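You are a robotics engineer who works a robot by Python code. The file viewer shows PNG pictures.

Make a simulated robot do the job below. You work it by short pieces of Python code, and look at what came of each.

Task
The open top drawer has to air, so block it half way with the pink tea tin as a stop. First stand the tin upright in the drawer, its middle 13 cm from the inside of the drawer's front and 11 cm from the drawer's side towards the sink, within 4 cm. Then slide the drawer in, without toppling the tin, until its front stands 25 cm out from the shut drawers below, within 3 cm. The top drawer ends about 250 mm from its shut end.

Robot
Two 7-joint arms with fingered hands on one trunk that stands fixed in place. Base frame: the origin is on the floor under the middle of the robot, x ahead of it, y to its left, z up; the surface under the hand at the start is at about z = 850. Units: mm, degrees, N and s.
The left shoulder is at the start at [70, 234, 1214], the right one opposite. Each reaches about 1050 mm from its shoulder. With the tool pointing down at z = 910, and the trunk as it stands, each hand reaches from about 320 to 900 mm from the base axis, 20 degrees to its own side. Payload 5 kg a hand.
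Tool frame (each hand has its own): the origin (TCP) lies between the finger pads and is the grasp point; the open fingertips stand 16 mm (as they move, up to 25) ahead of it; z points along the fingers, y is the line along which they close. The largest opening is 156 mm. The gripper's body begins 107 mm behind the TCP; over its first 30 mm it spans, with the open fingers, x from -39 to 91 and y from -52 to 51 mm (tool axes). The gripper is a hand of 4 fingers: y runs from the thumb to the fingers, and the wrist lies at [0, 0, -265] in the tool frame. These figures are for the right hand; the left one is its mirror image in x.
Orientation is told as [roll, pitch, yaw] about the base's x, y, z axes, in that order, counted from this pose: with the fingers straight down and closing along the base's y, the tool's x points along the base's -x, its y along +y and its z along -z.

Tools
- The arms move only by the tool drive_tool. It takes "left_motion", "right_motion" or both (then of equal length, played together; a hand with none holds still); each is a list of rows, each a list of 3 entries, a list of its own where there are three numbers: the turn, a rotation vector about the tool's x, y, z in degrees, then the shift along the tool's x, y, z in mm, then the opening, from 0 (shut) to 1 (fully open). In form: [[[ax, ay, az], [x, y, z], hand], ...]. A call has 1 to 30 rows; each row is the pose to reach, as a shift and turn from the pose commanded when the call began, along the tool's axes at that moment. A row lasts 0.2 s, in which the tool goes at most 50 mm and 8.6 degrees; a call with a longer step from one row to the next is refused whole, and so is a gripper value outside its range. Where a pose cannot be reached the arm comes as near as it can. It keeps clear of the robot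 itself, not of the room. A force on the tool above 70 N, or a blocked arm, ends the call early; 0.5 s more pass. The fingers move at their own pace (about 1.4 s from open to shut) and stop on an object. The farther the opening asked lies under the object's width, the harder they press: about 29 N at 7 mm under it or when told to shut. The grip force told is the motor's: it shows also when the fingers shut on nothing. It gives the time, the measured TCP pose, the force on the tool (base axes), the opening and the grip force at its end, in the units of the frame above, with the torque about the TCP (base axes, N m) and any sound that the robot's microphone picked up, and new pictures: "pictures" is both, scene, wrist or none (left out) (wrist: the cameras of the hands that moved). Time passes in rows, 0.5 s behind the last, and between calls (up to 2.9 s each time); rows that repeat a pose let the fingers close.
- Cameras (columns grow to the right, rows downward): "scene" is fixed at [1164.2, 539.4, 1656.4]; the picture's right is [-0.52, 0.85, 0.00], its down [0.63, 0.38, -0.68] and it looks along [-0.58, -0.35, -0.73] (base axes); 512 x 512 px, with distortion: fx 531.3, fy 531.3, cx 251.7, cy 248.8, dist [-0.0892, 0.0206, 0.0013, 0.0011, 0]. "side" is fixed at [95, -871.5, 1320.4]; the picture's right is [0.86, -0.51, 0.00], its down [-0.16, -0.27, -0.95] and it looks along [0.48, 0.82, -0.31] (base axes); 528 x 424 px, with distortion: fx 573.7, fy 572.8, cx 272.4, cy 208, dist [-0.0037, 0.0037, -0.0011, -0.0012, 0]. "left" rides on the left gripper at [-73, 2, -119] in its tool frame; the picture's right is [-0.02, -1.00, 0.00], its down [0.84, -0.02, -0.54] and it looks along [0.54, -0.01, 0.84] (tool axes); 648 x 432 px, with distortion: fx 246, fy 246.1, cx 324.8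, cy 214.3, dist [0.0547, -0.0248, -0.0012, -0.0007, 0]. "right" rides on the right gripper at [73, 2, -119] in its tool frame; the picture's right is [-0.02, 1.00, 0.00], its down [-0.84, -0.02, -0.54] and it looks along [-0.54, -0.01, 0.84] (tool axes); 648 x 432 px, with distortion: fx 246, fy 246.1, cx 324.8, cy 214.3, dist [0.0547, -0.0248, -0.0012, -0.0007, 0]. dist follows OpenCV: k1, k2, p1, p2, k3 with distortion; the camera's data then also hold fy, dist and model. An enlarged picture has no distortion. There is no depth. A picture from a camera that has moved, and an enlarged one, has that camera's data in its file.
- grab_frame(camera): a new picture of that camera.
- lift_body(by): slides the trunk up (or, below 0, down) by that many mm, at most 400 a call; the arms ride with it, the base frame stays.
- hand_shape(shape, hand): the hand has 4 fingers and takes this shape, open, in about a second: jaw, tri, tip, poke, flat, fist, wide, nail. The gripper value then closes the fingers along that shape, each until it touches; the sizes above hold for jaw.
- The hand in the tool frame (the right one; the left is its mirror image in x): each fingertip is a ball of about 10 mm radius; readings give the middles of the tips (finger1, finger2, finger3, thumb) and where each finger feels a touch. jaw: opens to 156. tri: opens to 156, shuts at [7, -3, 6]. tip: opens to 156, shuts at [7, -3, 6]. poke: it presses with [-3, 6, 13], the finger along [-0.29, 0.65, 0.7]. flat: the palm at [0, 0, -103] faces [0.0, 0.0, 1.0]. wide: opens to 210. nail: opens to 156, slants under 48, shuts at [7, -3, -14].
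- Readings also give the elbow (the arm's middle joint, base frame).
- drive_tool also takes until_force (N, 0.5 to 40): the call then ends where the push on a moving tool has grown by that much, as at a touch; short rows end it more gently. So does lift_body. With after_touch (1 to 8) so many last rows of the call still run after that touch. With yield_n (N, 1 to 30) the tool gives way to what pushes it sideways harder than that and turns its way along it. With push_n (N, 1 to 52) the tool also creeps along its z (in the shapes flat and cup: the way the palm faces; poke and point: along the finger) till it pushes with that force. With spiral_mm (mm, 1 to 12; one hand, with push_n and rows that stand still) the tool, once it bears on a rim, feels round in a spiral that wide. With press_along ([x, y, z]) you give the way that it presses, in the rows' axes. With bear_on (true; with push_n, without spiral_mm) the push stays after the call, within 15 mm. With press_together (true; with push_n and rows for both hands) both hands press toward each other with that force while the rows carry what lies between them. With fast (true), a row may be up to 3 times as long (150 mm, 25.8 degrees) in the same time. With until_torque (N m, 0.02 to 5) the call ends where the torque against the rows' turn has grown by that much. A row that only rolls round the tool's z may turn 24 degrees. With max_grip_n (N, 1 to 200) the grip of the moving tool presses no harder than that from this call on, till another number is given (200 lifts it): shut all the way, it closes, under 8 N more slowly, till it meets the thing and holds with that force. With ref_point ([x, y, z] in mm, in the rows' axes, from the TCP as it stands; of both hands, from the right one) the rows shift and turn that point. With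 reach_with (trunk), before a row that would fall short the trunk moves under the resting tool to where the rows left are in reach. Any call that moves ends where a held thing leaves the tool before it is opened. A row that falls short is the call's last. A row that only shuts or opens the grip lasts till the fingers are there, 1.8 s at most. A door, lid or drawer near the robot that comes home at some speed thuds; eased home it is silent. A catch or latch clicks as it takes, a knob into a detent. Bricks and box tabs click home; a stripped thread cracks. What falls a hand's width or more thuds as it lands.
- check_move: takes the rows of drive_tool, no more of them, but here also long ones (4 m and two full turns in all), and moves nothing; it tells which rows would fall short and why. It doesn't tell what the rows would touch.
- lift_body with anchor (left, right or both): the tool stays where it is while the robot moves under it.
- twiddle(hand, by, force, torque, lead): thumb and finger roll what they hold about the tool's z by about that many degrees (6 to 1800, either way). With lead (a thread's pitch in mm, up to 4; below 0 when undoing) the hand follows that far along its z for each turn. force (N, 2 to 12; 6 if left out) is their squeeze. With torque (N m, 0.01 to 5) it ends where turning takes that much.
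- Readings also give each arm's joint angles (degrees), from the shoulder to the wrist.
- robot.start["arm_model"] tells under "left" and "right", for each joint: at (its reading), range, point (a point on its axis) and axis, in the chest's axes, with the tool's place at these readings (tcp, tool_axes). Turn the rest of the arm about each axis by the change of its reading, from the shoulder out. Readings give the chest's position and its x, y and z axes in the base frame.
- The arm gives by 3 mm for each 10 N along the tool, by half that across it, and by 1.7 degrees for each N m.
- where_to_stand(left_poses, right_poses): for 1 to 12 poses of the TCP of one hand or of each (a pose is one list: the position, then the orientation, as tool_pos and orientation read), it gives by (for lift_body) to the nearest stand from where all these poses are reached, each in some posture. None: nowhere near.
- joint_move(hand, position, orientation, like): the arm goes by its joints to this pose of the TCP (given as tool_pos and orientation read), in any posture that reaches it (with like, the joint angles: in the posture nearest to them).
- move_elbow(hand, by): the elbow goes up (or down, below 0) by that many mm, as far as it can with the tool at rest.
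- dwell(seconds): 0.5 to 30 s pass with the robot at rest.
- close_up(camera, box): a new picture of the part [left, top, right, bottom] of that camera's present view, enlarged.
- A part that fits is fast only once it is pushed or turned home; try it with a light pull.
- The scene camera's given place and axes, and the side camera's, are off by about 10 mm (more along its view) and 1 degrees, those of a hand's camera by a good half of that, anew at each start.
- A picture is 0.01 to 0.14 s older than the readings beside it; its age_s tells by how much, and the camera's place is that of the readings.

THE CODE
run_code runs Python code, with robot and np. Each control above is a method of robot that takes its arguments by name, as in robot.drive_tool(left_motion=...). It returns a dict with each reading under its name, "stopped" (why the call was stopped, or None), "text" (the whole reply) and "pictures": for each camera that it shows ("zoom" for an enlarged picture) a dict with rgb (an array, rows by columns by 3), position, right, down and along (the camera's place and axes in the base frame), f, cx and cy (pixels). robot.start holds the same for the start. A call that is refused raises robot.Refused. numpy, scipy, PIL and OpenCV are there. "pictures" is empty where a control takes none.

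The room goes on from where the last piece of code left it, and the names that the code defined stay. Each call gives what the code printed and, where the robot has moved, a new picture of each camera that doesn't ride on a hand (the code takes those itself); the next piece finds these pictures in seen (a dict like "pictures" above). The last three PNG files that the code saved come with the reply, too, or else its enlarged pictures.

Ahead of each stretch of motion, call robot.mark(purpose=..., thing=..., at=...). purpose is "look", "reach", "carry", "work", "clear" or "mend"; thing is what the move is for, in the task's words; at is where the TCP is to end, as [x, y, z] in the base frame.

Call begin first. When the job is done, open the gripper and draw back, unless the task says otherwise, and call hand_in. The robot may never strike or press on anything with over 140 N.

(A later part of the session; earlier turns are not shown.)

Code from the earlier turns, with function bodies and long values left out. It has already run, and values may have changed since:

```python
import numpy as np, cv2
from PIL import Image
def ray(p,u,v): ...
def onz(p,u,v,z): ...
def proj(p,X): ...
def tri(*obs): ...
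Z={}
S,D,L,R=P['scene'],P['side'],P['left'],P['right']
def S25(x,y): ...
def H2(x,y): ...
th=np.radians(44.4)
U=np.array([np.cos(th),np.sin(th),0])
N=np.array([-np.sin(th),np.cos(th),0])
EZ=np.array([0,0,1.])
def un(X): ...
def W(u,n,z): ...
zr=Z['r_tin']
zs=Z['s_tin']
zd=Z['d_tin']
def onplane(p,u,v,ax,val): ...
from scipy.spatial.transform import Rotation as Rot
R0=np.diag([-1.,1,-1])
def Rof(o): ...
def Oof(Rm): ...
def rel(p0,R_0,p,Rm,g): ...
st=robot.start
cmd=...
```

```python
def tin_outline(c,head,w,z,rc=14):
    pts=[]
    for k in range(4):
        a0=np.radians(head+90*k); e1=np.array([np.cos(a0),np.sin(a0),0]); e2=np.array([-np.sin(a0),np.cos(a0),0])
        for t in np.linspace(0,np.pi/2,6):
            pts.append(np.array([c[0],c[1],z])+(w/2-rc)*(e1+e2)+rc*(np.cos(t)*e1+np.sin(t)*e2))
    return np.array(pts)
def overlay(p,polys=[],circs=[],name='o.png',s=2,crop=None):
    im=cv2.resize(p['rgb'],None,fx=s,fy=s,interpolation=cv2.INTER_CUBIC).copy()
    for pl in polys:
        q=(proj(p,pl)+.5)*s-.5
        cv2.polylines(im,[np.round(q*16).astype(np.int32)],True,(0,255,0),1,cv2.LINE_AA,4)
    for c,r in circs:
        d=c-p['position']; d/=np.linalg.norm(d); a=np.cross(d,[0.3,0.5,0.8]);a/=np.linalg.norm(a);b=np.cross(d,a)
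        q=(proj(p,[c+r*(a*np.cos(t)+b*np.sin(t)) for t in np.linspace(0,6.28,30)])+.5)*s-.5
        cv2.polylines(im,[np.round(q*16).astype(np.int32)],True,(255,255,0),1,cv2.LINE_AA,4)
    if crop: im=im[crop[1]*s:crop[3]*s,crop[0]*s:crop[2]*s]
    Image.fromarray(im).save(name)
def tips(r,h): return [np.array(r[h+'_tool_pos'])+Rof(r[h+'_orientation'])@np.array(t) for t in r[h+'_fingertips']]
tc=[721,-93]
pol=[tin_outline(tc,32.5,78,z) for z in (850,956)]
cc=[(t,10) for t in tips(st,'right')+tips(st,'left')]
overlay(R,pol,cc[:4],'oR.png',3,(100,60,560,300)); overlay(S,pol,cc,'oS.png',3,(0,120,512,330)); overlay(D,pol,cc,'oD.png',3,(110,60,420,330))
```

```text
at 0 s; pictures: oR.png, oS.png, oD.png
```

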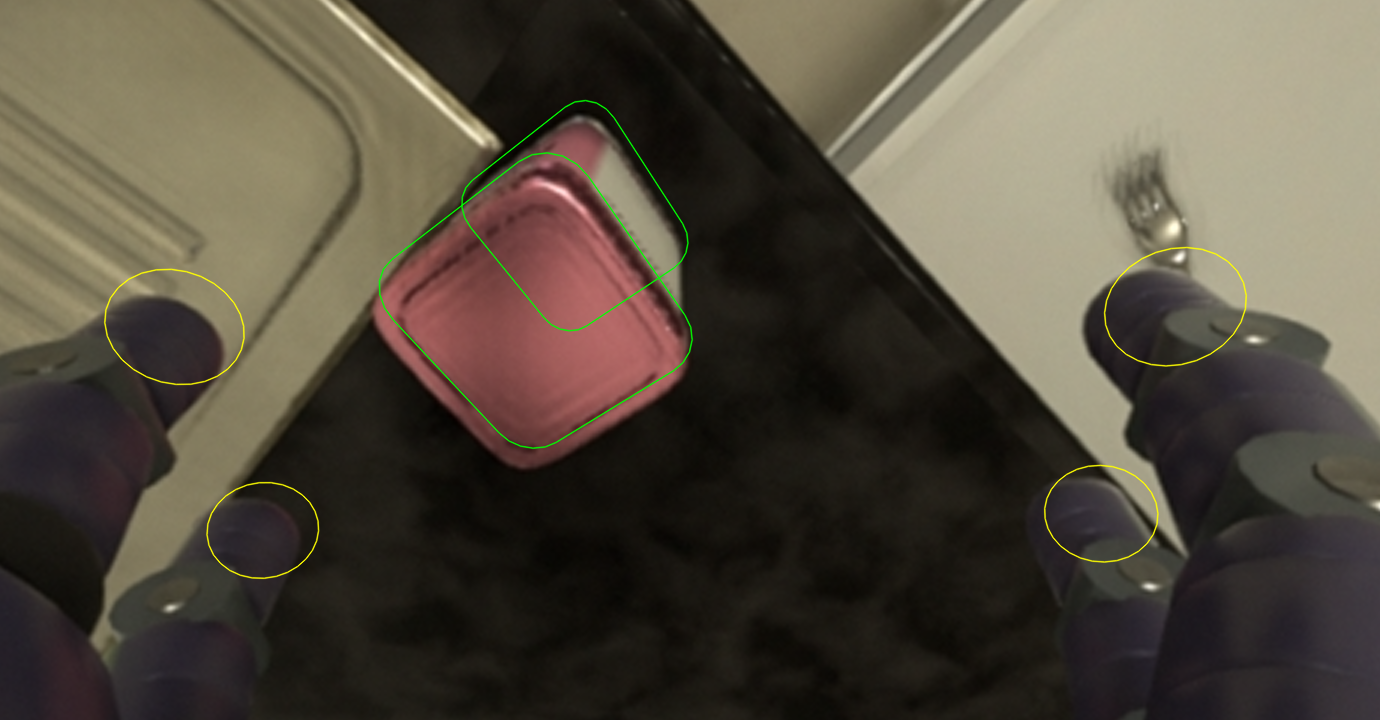

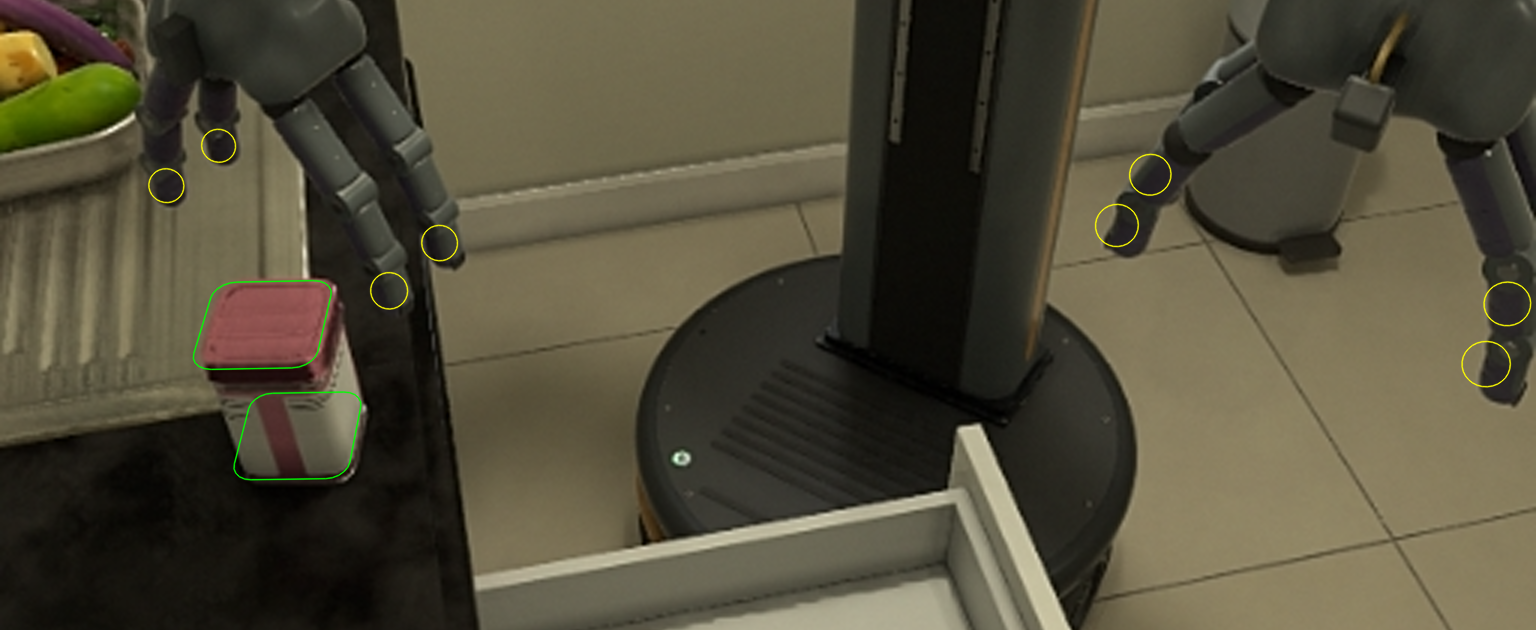

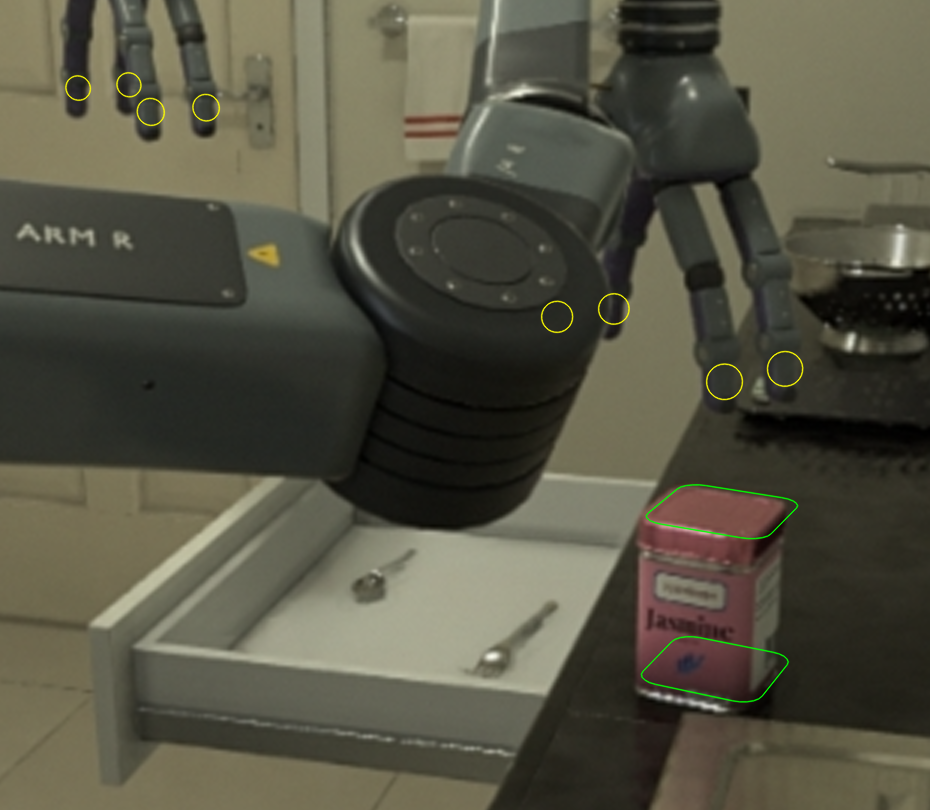

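```python
from scipy.spatial.transform import Slerp
def ease(n): 
    t=np.arange(1,n+1)/n; return 0.5-0.5*np.cos(np.pi*t)
def bez(ctrl,s):
    c=[np.array(x,float) for x in ctrl]
    while len(c)>1: c=[(1-s)*a+s*b for a,b in zip(c[:-1],c[1:])]
    return c[0]
def path(h,ctrl,o1,g0,g1,n,ss=None,rs=None):
    p0,R_0=cmd[h]; R1=Rof(o1) if np.ndim(o1)==1 else o1
    sl=Slerp([0,1],Rot.from_matrix([R_0,R1]))
    ss=ease(n) if ss is None else ss; rs=ss if rs is None else rs
    rows=[rel(p0,R_0,bez([p0]+list(ctrl),s),sl(min(1,max(0,r))).as_matrix(),g0+(g1-g0)*r) for s,r in zip(ss,rs)]
    return rows,(np.array(ctrl[-1],float),R1)
def steps(rows):
    a=np.array([[0,0,0]]+[r[1] for r in rows]); q=Rot.from_rotvec([[0,0,0]]+[r[0] for r in rows],degrees=True)
    return np.linalg.norm(np.diff(a,axis=0),axis=1).max().round(1), np.degrees((q[:-1].inv()*q[1:]).magnitude()).max().round(1)
def show(r,h):
    print('t',r['t'],'stopped',r['stopped'])
    for k in r:
        if k.startswith(h+'_'): print(' ',k,r[k])
    print('  un',un(r[h+'_tool_pos']),'chest',r.get('chest position'))
TILT=18
og=[0,-TILT,32.5]; Rg=Rof(og); G=np.array([721,-93,915.])
pre=G-Rg[:,2]*80
rows,end=path('right',[pre+[0,10,25],pre],og,1.0,0.8,9)
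print(pre,steps(rows),robot.check_move(right_motion=rows)['text'])
robot.mark(purpose='reach',thing='pink tea tin',at=G.tolist())
r=robot.drive_tool(right_motion=rows,pictures='wrist'); cmd['right']=end
show(r,'right'); R1p=r['pictures']['right']; r1=r
overlay(R1p,pol,[(t,10) for t in tips(r,'right')],'oR.png',2)
```

```text
[ 700.15021683 -106.2827768   991.0845213 ] (np.float64(16.9), np.float64(6.4)) every row is in reach
right fingertips at the last pose, as now bent (base frame): [[636.0, -43.0, 979.0], [672.0, -21.0, 992.0], [765.0, -167.0, 992.0], [730.0, -190.0, 979.0]]
t 2.2 stopped None
  right_tool_pos [699.9, -106.1, 990.9]
  right_orientation [0.0, -18.1, 32.8]
  right_force [-0.5, -0.8, 0.0]
  right_ft_torque [-0.01, -0.02, 0.02]
  right_finger_gap 121.0
  right_gripper_force 0.1
  right_shape jaw
  right_fingertips [[22.6, 71.7, 6.5], [-22.2, 71.4, 7.6], [-21.7, -71.2, 7.6], [22.1, -71.6, 6.0]]
  right_joint angles [69.0, 42.3, -63.7, 106.6, 70.1, -89.1, -64.6]
  right_elbow [338.3, -446.2, 1128.9]
  un [ 425.8 -565.5  990.9] chest [0.9, 0.6, 1214.1]
at 2 s; pictures: scene, side, oR.png
```

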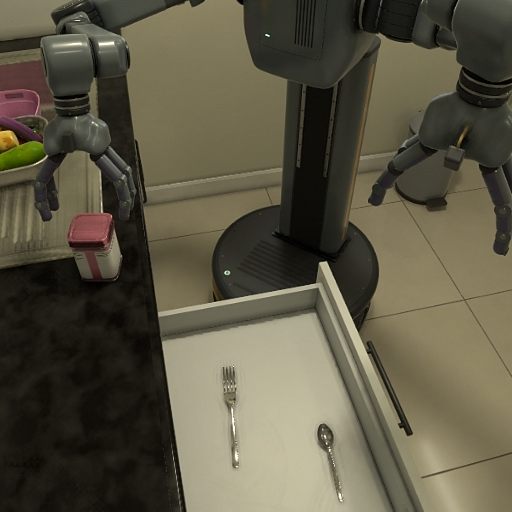

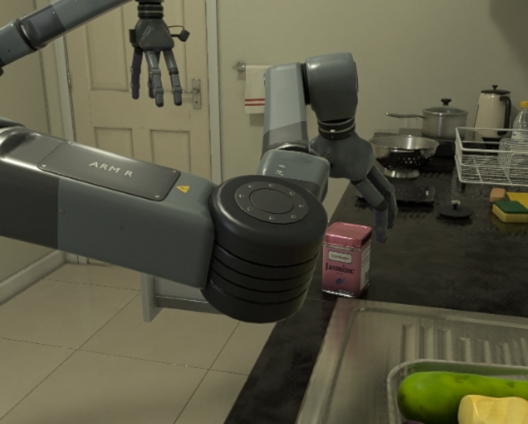

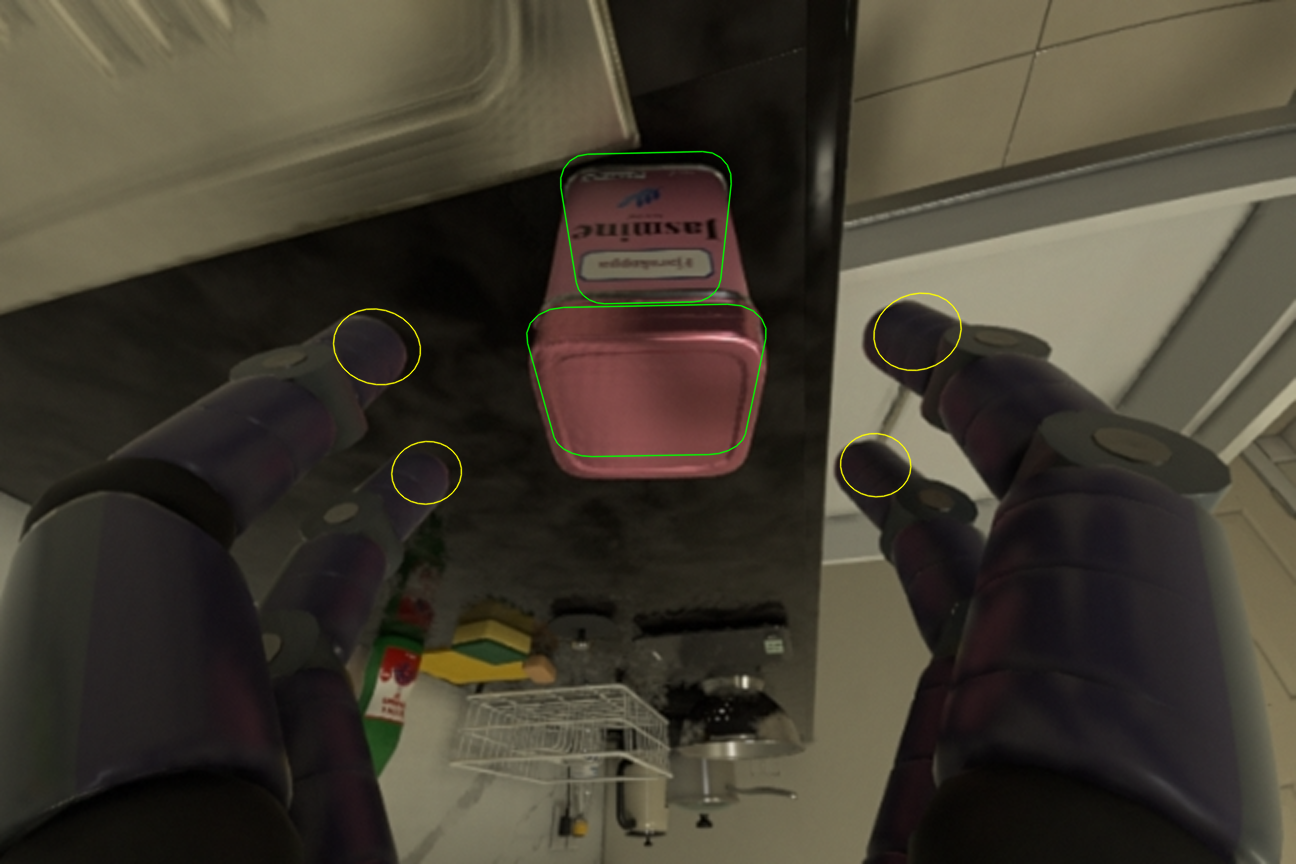

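```python
r=robot.close_up(camera='right',box=[235,70,415,250]); Z['r_tin2']=r['pictures']['zoom']
r=robot.close_up(camera='right',box=[140,130,510,280]); Z['r_f']=r['pictures']['zoom']
r=robot.close_up(camera='scene',box=[20,165,150,295]); Z['s_f']=r['pictures']['zoom']
```

```text
at 2 s; pictures: 036_zoom.png, 037_zoom.png, 038_zoom.png
```

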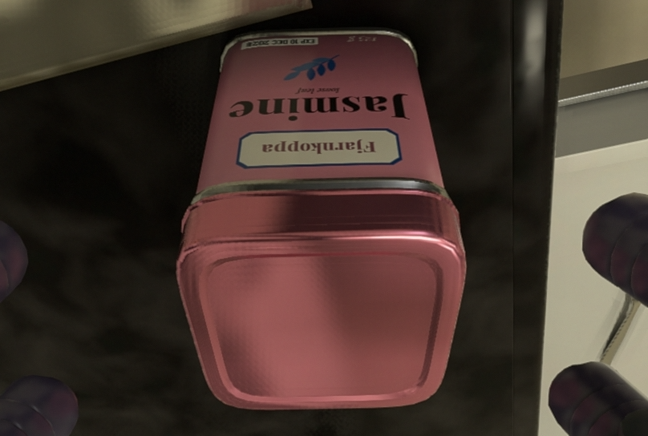

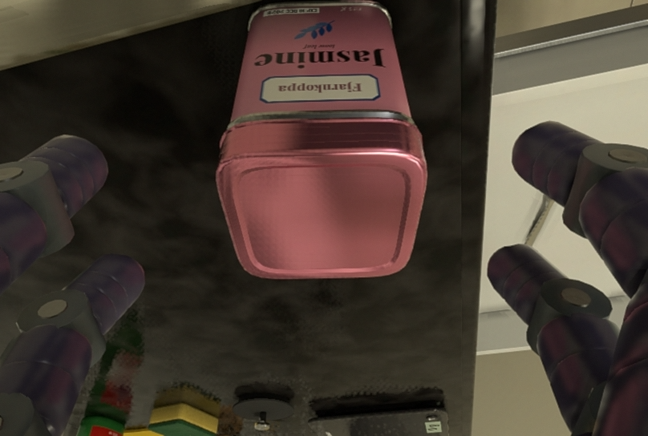

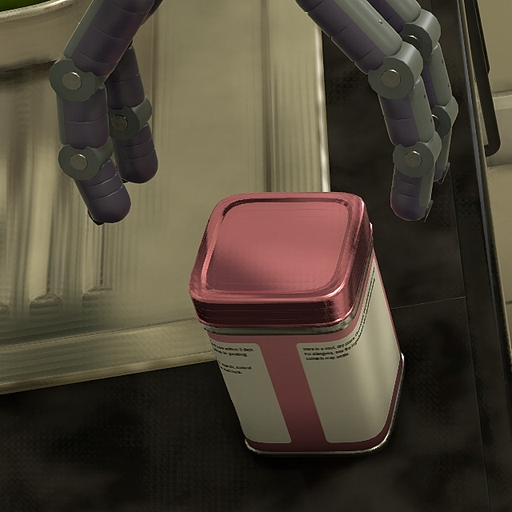

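```python
from scipy.optimize import least_squares
def adj(p,e):
    q=dict(p); B=np.stack([p['right'],p['down'],p['along']],1)
    q['position']=p['position']+B@e[:3]; B2=B@Rot.from_rotvec(e[3:],degrees=True).as_matrix()
    q['right'],q['down'],q['along']=B2.T; return q
tp=tips(r1,'right')
# (camera id, picture, pixel, point name or fixed point, sigma px)
obs=[('R',Z['r_tin'],(254,268),'top',2),('R',Z['r_tin2'],(323,336.6),'top',2),('S',Z['s_tin'],(208,165),'top',3),('D',Z['d_tin'],(254,106),'top',3),
 ('R',Z['r_tin'],(228,82),'sink',2),('R',R1p,H2(640,143),'sink',1),
 ('S',Z['s_c'],(240,91),'fo',1.5),('L',Z['l_c'],(359,381),'fo',1.5),('D',Z['d_dr'],(35,208),'fo',1.5),
 ('S',Z['s_c'],(204,203),'bi',1.5),('L',Z['l_c'],(347,255),'bi',1.5),('D',Z['d_dr'],(87,222),'bi',2),
 ('S',Z['s_c'],(192,285),'bf',4),('L',Z['l_c'],(311,208),'bf',4),
 ('S',Z['s_c'],(421,433),'h0',3),('L',Z['l_c'],(50,132),'h0',3),
 ('S',S,S25(1024,1084),'h1',1),('L',L,H2(548,63),'h1',1),
 ('S',S,S25(853,1254),'st',1),('D',Z['d_dr'],(294,149),'st',2),('R',R,H2(1231,331),'st',1),
 ('R',Z['r_f'],(78,166),tp[3],6),('R',Z['r_f'],(121,278),tp[2],6),('R',Z['r_f'],(543,153),tp[0],6),('R',Z['r_f'],(513,269),tp[1],6),
 ('S',Z['s_f'],(109,203),tp[2],5),('S',Z['s_f'],(139,165),tp[3],5),('S',Z['s_f'],(410,200),tp[1],5)]
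names=['top','sink','fo','bi','bf','h0','h1','st']
x0=np.r_[np.zeros(24),[721,-93,958],[688,-119,852],[430,281,802],[482,289,772],[478,287,696],[517,430,717],[665,575,717],[835,521,702]]
ci={'S':0,'D':1,'L':2,'R':3}
def res(x):
    o=[]
    for c,p,px,nm,sg in obs:
        X=x[24+3*names.index(nm):][:3] if isinstance(nm,str) else nm
        o+=list((proj(adj(p,x[6*ci[c]:6*ci[c]+6]),X)[0]-px)/sg)
    for c,i in ci.items():
        k=1 if c in 'SD' else .55
        o+=list(x[6*i:6*i+3]/(6*k))+list(x[6*i+3:6*i+6]/(.6*k))
    o.append((x[29]-852)/3)
    return np.array(o)
so=least_squares(res,x0); x=so.x
E={c:x[6*i:6*i+6] for c,i in ci.items()}
for c in E: print(c,E[c].round(2))
for i,nm in enumerate(names): print(nm,x[24+3*i:27+3*i].round(1),un(x[24+3*i:27+3*i]))
print(so.fun.round(1))
top=x[24:27]
pol=[tin_outline(top,32.5,76,z) for z in (850,top[2]-2)]
overlay(adj(R1p,E['R']),pol,[(t,10) for t in tp],'oR.png',3,(140,50,510,280))
overlay(adj(R,E['R']),pol,[(t,10) for t in tips(st,'right')],'oR0.png',3,(100,60,560,300))
```

```text
S [-0.63 -1.31  2.15  0.28 -0.21 -0.2 ]
D [ 1.53 -2.51 -4.15  0.4   0.03  0.1 ]
L [ 1.44 -2.36 -3.33  0.28  0.26 -0.24]
R [ 2.44 -1.22 -0.4   0.59 -0.15  0.3 ]
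top [719.5 -91.2 965.2] [ 450.2 -568.6  965.2]
sink [ 682.8 -117.4  848.7] [ 405.7 -561.6  848.7]
fo [435.9 279.1 813.1] [ 506.7 -105.6  813.1]
bi [486.8 287.4 783.5] [ 548.9 -135.3  783.5]
bf [491.3 288.5 721.9] [ 552.9 -137.6  721.9]
h0 [529.1 427.7 744.3] [677.3 -64.6 744.3]
h1 [670.9 567.9 741.1] [876.7 -63.7 741.1]
st [831.8 513.4 714.2] [ 953.5 -215.2  714.2]
[ 1.2 -1.2 -0.7  0.3 -1.  -0.6  0.4 -0.1 -0.1 -1.6 -0.9  1.4  0.2  0.4
  0.3  0.2 -0.2 -0.1  0.2 -0.2  0.1 -0.3 -0.4  0.2 -0.1 -0.1 -0.2 -0.1
 -0.2 -0.1 -0.2 -0.  -0.5 -0.1 -0.4  0.1  0.4 -0.2  0.2 -0.  -0.2  0.1
 -0.   1.  -0.   0.6  1.   0.6  0.6  0.6  0.9  0.7  0.2  0.2  0.4  0.4
 -0.1 -0.2  0.4  0.5 -0.4 -0.3  0.3 -0.4 -0.7  0.7  0.   0.2  0.4 -0.7
 -1.   0.9  0.8 -0.7  0.7 -0.4 -0.1  1.8 -0.5  0.9 -1.1]
at 2 s; pictures: oR.png, oR0.png
```

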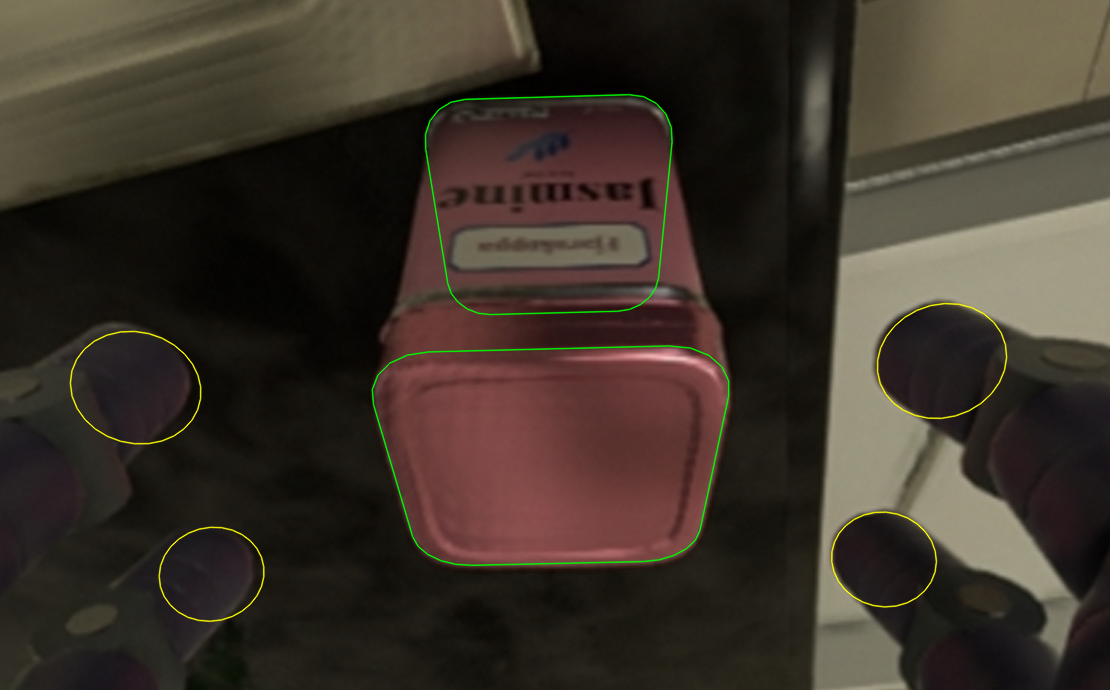

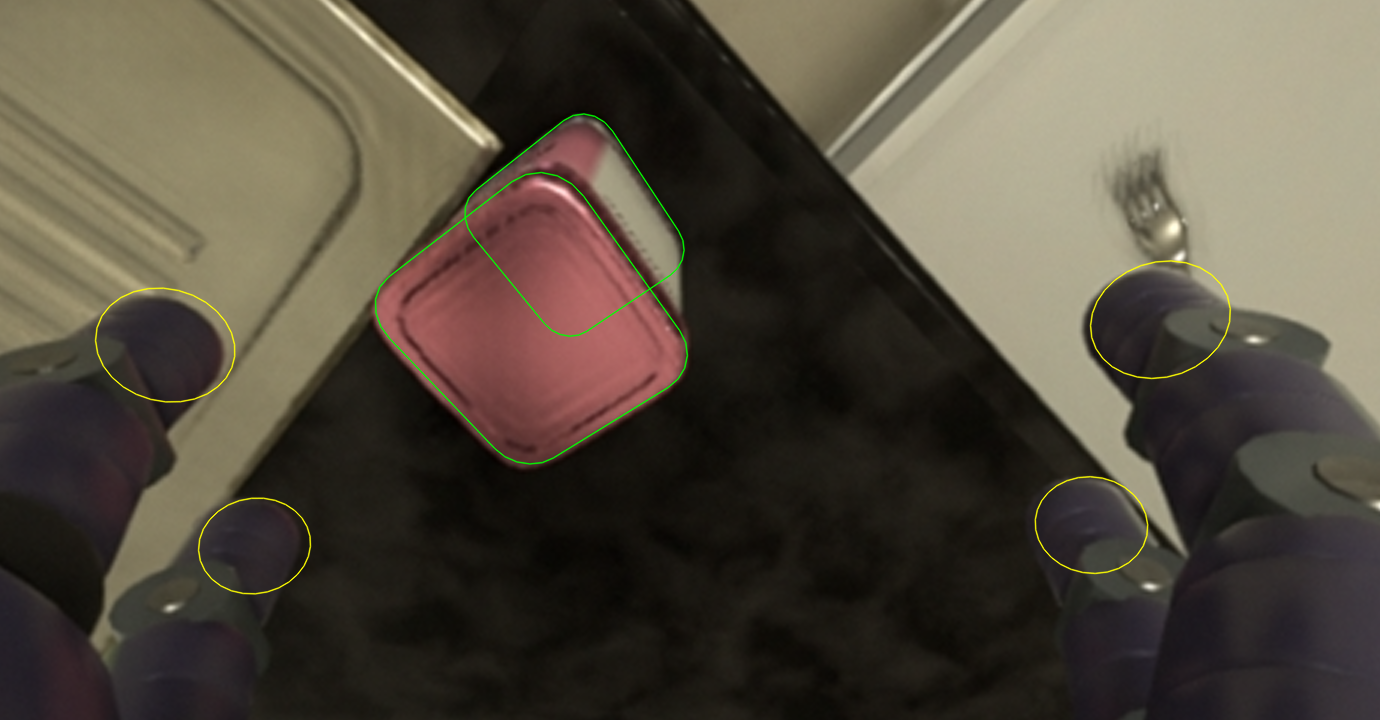

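```python
G=np.array([720,-91.5,921.]); G[:2]-=(Rg[:,2]*7)[:2]
rows,end=path('right',[G],og,0.8,0.72,7)
rows+= [[rows[-1][0],rows[-1][1],0.0]]
print(steps(rows))
robot.mark(purpose='reach',thing='pink tea tin',at=G.tolist())
r=robot.drive_tool(right_motion=rows,max_grip_n=16,pictures='wrist'); cmd['right']=end
show(r,'right'); print(r['text']); r2=r; R2p=r['pictures']['right']
overlay(adj(R2p,E['R']),pol,[],'oR.png',2)
```

```text
(np.float64(16.4), np.float64(0.0))
t 6.7 stopped None
  right_tool_pos [716.4, -92.5, 921.9]
  right_orientation [-0.1, -18.0, 32.7]
  right_force [-0.8, 0.6, 0.6]
  right_ft_torque [-0.02, 0.03, 0.02]
  right_finger_gap 65.2
  right_gripper_force 16.0
  right_shape jaw
  right_fingertips [[22.3, 42.2, 5.3], [-22.1, 42.8, 5.5], [-21.6, -43.1, 5.9], [21.7, -41.4, 5.3]]
  right_touch [[21.6, 36.0, 7.2], [-20.8, 37.2, 6.3], [-21.6, -35.4, 4.3], [21.0, -34.9, 7.1]]
  right_joint angles [64.9, 39.4, -67.2, 102.0, 64.8, -83.3, -65.7]
  right_elbow [336.3, -430.8, 1102.9]
  un [ 447.1 -567.3  921.9] chest [1.0, 0.6, 1214.1]
t: 6.7
left_tool_pos: [565.9, 477.9, 1163.3]
left_orientation: [0.1, -0.1, 0.1]
left_force: [0.1, 0.9, 0.5]
left_ft_torque: [0.0, -0.03, 0.0]
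left_finger_gap: 155.8
left_gripper_force: 0.0
left_shape: jaw
left_fingertips: [[-23.0, 88.3, 5.7], [21.5, 87.6, 5.8], [22.2, -88.1, 6.4], [-22.4, -87.7, 6.1]]
left_joint angles: [100.4, 75.9, -73.8, 101.6, 98.4, -115.1, 118.0]
left_elbow: [180.8, 566.3, 1244.3]
right_tool_pos: [716.4, -92.5, 921.9]
right_orientation: [-0.1, -18.0, 32.7]
right_force: [-0.8, 0.6, 0.6]
right_ft_torque: [-0.02, 0.03, 0.02]
right_finger_gap: 65.2
right_gripper_force: 16.0
right_shape: jaw
right_fingertips: [[22.3, 42.2, 5.3], [-22.1, 42.8, 5.5], [-21.6, -43.1, 5.9], [21.7, -41.4, 5.3]]
right_touch: [[21.6, 36.0, 7.2], [-20.8, 37.2, 6.3], [-21.6, -35.4, 4.3], [21.0, -34.9, 7.1]]
right_joint angles: [64.9, 39.4, -67.2, 102.0, 64.8, -83.3, -65.7]
right_elbow: [336.3, -430.8, 1102.9]
right joints allow a turn about the tool's z of: [280.0, -110.0]
trunk travel left (down, up): [-600.0, 340.0]
chest position: [1.0, 0.6, 1214.1]
chest axes: [[1.0, 0.0, -0.0003], [0.0, 1.0, -0.0001], [0.0003, 0.0001, 1.0]]
at 7 s; pictures: scene, side, oR.png
```

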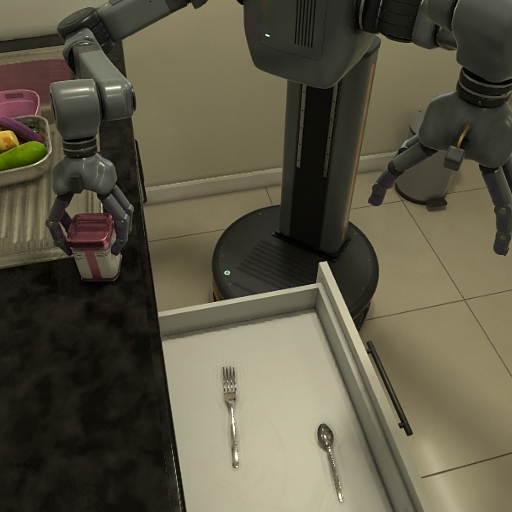

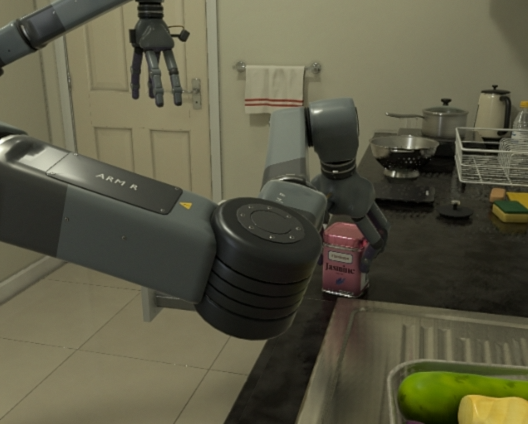

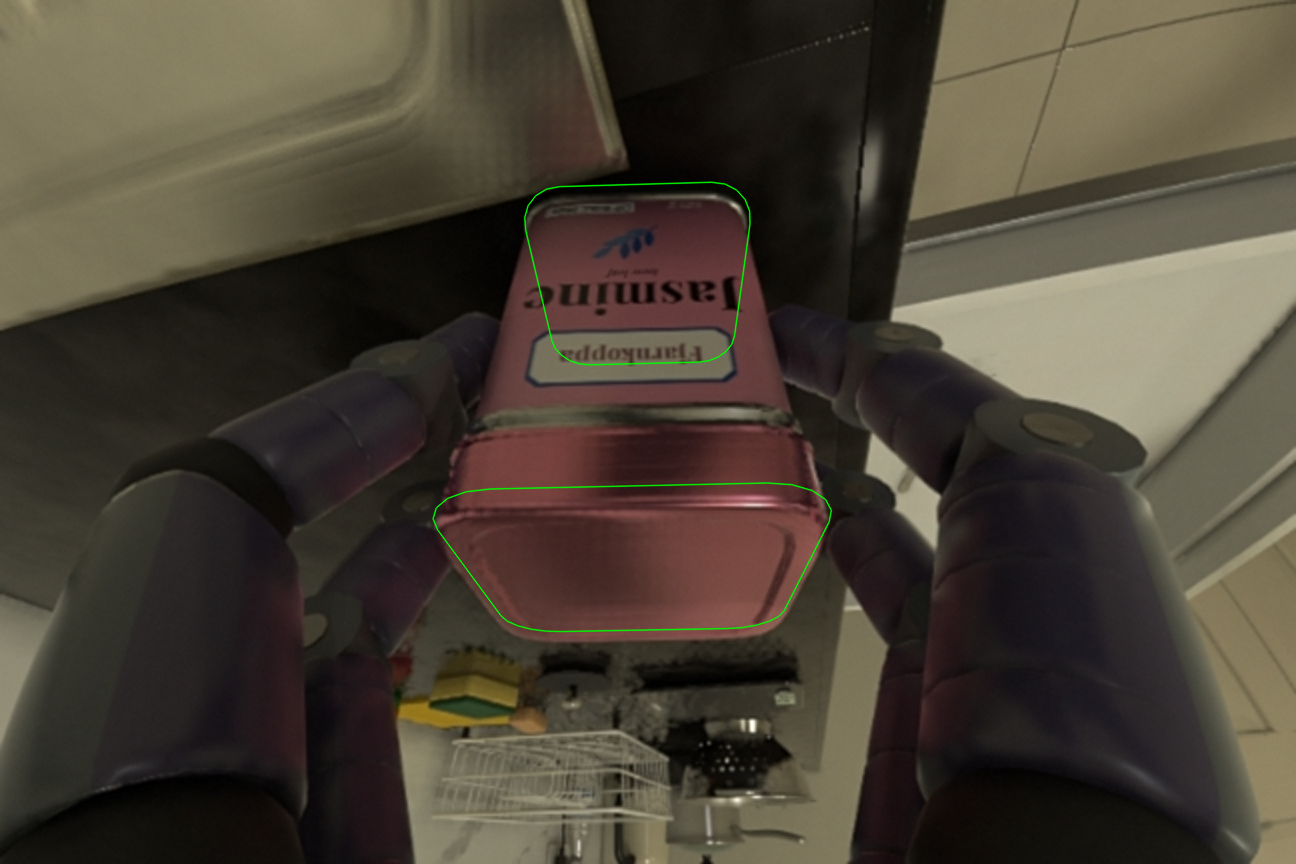

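```python
op=[0,-TILT,44.4]
T=W(657-4,-260,0)
p0=cmd['right'][0]
ctrl=[p0+[0,0,70],p0+[0,20,70],T+EZ*1000,T+EZ*930,T+EZ*818]
rows,end=path('right',ctrl,op,0,0,22)
print(steps(rows)); 
for s in ease(22): print(un(bez([p0]+ctrl,s)),end=' ')
ck=robot.check_move(right_motion=rows)['text']; print(ck)
```

```text
(np.float64(48.3), np.float64(0.8))
[ 448.3 -568.7  922.8] [ 448.4 -568.6  927.8] [ 448.7 -568.2  935.5] [ 449.9 -566.6  944.7] [ 452.8 -562.6  954.6] [ 458.6 -554.2  963.9] [ 468.7 -539.5  971.9] [ 483.9 -517.1  977.8] [ 504.1 -486.8  980.9] [ 528.5 -450.1  980.7] [ 555.  -409.9  976.7] [ 581.2 -370.   968.6] [ 604.6 -334.3  956.5] [ 623.4 -305.5  940.5] [ 637.  -284.7  921.5] [ 645.5 -271.5  900.7] [ 650.1 -264.4  879.6] [ 652.2 -261.3  859.6] [ 652.8 -260.3  842.4] [ 653.  -260.   829.2] [ 653.  -260.   820.8] [ 653. -260.  818.] every row is in reach
right fingertips at the last pose, as now bent (base frame): [[604.0, 288.0, 806.0], [633.0, 318.0, 820.0], [693.0, 257.0, 820.0], [662.0, 229.0, 806.0]]
at 7 s; pictures: scene, side
```

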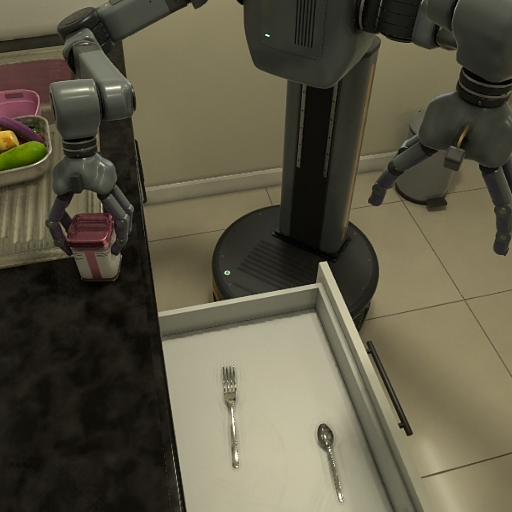

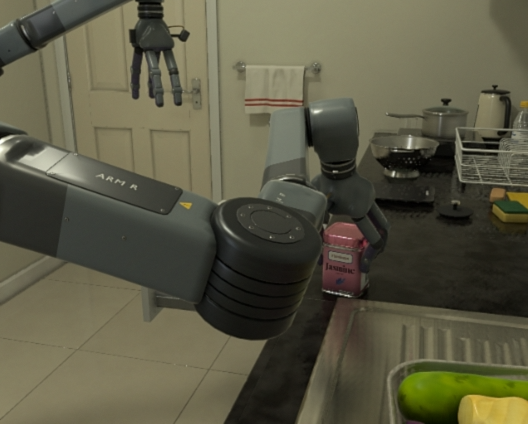

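```python
rows,end=path('right',ctrl,op,0,0,24)
robot.mark(purpose='carry',thing='pink tea tin',at=(T+EZ*782).tolist())
r=robot.drive_tool(right_motion=rows,pictures='wrist'); cmd['right']=end
show(r,'right'); r3=r; R3p=r['pictures']['right']
def tinpose(r):
    Rm=Rof(r['right_orientation']); Rg2=Rof(r2['right_orientation'])
    return lambda X: (np.array(X)-r2['right_tool_pos'])@Rg2@Rm.T+r['right_tool_pos']
f=tinpose(r)
overlay(adj(R3p,E['R']),[f(q) for q in pol],[],'oR.png',2)
r=robot.close_up(camera='scene',box=[140,220,380,460])
Z['s3']=r['pictures']['zoom']; Image.fromarray(Z['s3']['rgb']).resize((1024,1024),Image.LANCZOS).save('s3.png')
```

```text
t 11.8 stopped None
  right_tool_pos [646.6, 272.5, 818.8]
  right_orientation [0.0, -18.1, 44.3]
  right_force [0.4, 0.1, -2.5]
  right_ft_torque [-0.04, 0.03, 0.02]
  right_finger_gap 65.1
  right_gripper_force 16.1
  right_shape jaw
  right_fingertips [[22.3, 42.2, 5.3], [-22.1, 42.8, 5.5], [-21.7, -42.6, 6.1], [21.7, -41.4, 5.3]]
  right_touch [[21.1, 35.5, 7.0], [-21.3, 37.2, 5.7], [-21.0, -35.9, 5.0], [20.2, -34.6, 7.6]]
  right_joint angles [66.4, -4.8, -84.6, 71.8, 55.7, -73.8, -57.4]
  right_elbow [390.6, -173.8, 1074.4]
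  un [ 652.6 -257.7  818.8] chest [1.2, 0.9, 1213.3]
at 12 s; pictures: scene, side, oR.png, s3.png
```

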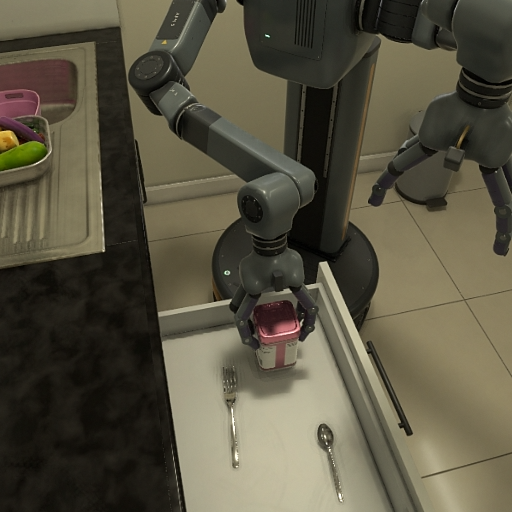

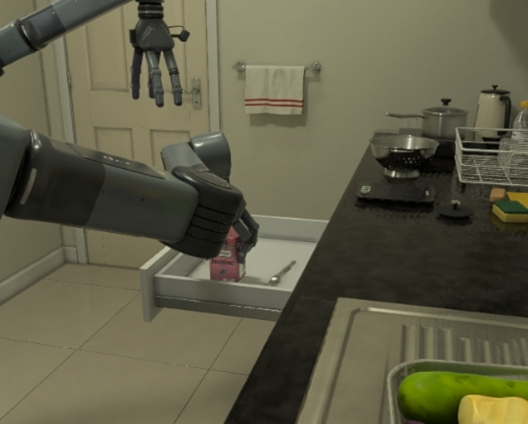

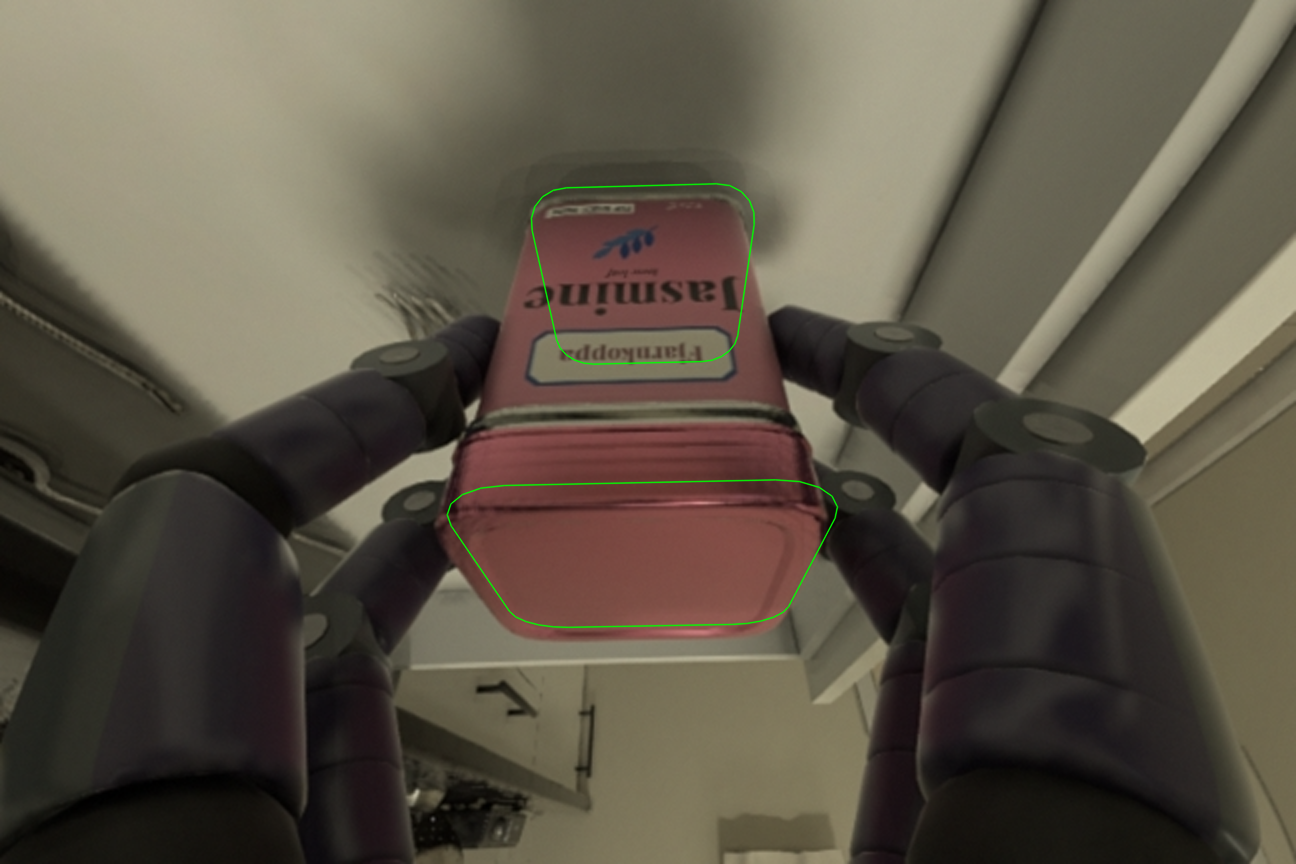

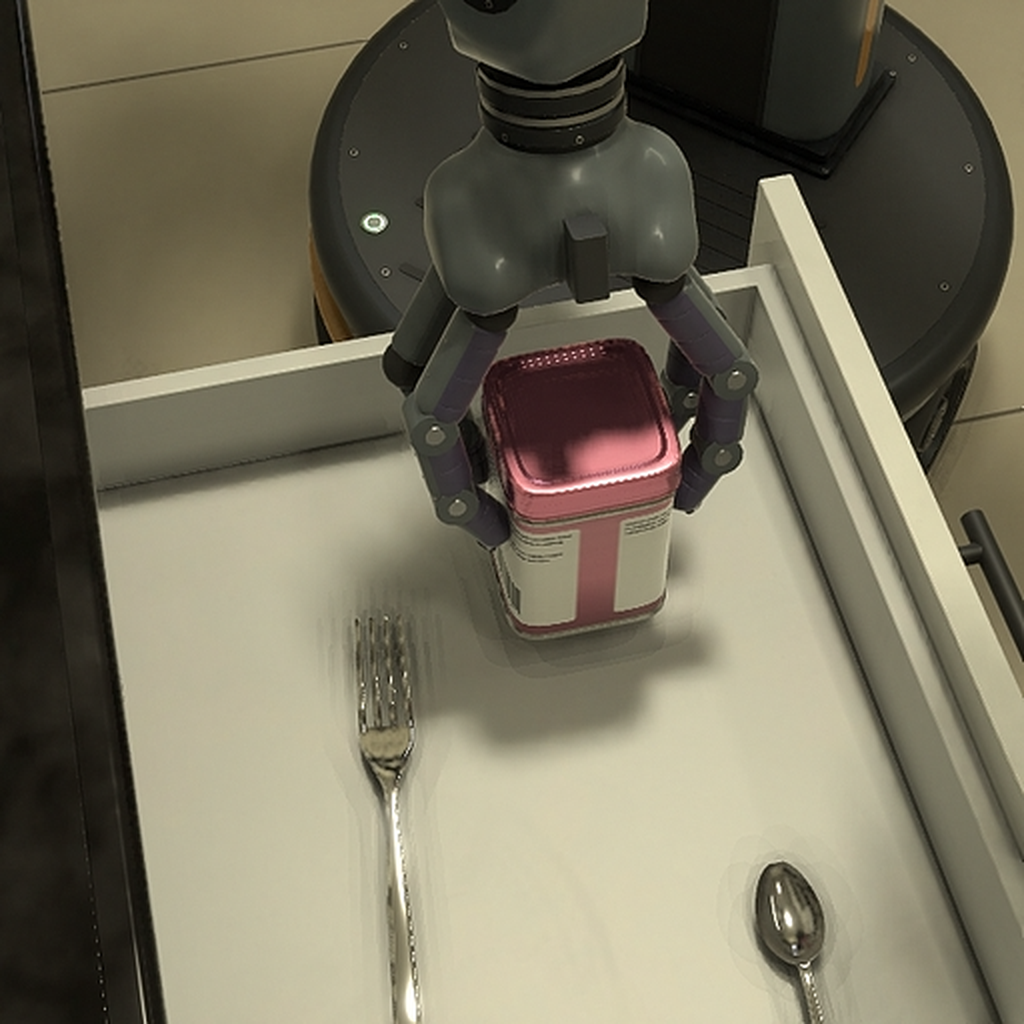

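```python
q=adj(R3p,E['R'])
print('floor/front line',[un(onz(q,*H2(*p),z)) for z in (705,720) for p in [(1042,0),(905,315)]])
print('front wall top',[un(onz(q,*H2(*p),783)) for p in [(1255,0),(1000,378)]])
print('tin centre',un(f([*top[:2],850])))
rows,end=path('right',[T+EZ*760],op,0,0,16,ss=np.linspace(0,1,17)[1:])
robot.mark(purpose='carry',thing='pink tea tin',at=(T+EZ*785).tolist())
r=robot.drive_tool(right_motion=rows,until_force=4,pictures='wrist')
show(r,'right'); r4=r; R4p=r['pictures']['right']
overlay(adj(R4p,E['R']),[tinpose(r)(q) for q in pol],[],'oR.png',2)
```

```text
floor/front line [array([ 585.3, -130.6,  705. ]), array([ 706.3, -128.2,  705. ]), array([ 582.3, -139.8,  720. ]), array([ 694.3, -137.5,  720. ])]
front wall top [array([ 568.9, -134.4,  783. ]), array([ 673.6, -133.2,  783. ])]
tin centre [ 656.1 -258.2  746.9]
t 14.3 stopped stopped in row 10 (right hand): the force on the tool changed by as much as was asked; the commanded pose now lies on the row's line, as far along as the tool got
  right_tool_pos [648.1, 272.0, 790.5]
  right_orientation [0.0, -18.0, 44.5]
  right_force [-0.2, 0.7, -1.9]
  right_ft_torque [-0.02, 0.01, 0.02]
  right_finger_gap 65.2
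  right_gripper_force 15.5
  right_shape jaw
  right_fingertips [[22.3, 42.2, 5.3], [-22.1, 42.8, 5.5], [-21.7, -42.6, 6.1], [21.7, -41.4, 5.3]]
  right_touch [[21.6, 34.8, 5.7], [-20.8, 37.0, 6.3], [-20.2, -35.5, 5.9], [20.4, -35.0, 7.2]]
  right_joint angles [64.6, -5.4, -85.8, 69.6, 54.5, -71.6, -58.0]
  right_elbow [383.7, -168.4, 1065.8]
  un [ 653.4 -259.1  790.5] chest [1.0, 0.9, 1213.3]
at 14 s; pictures: scene, side, oR.png
```

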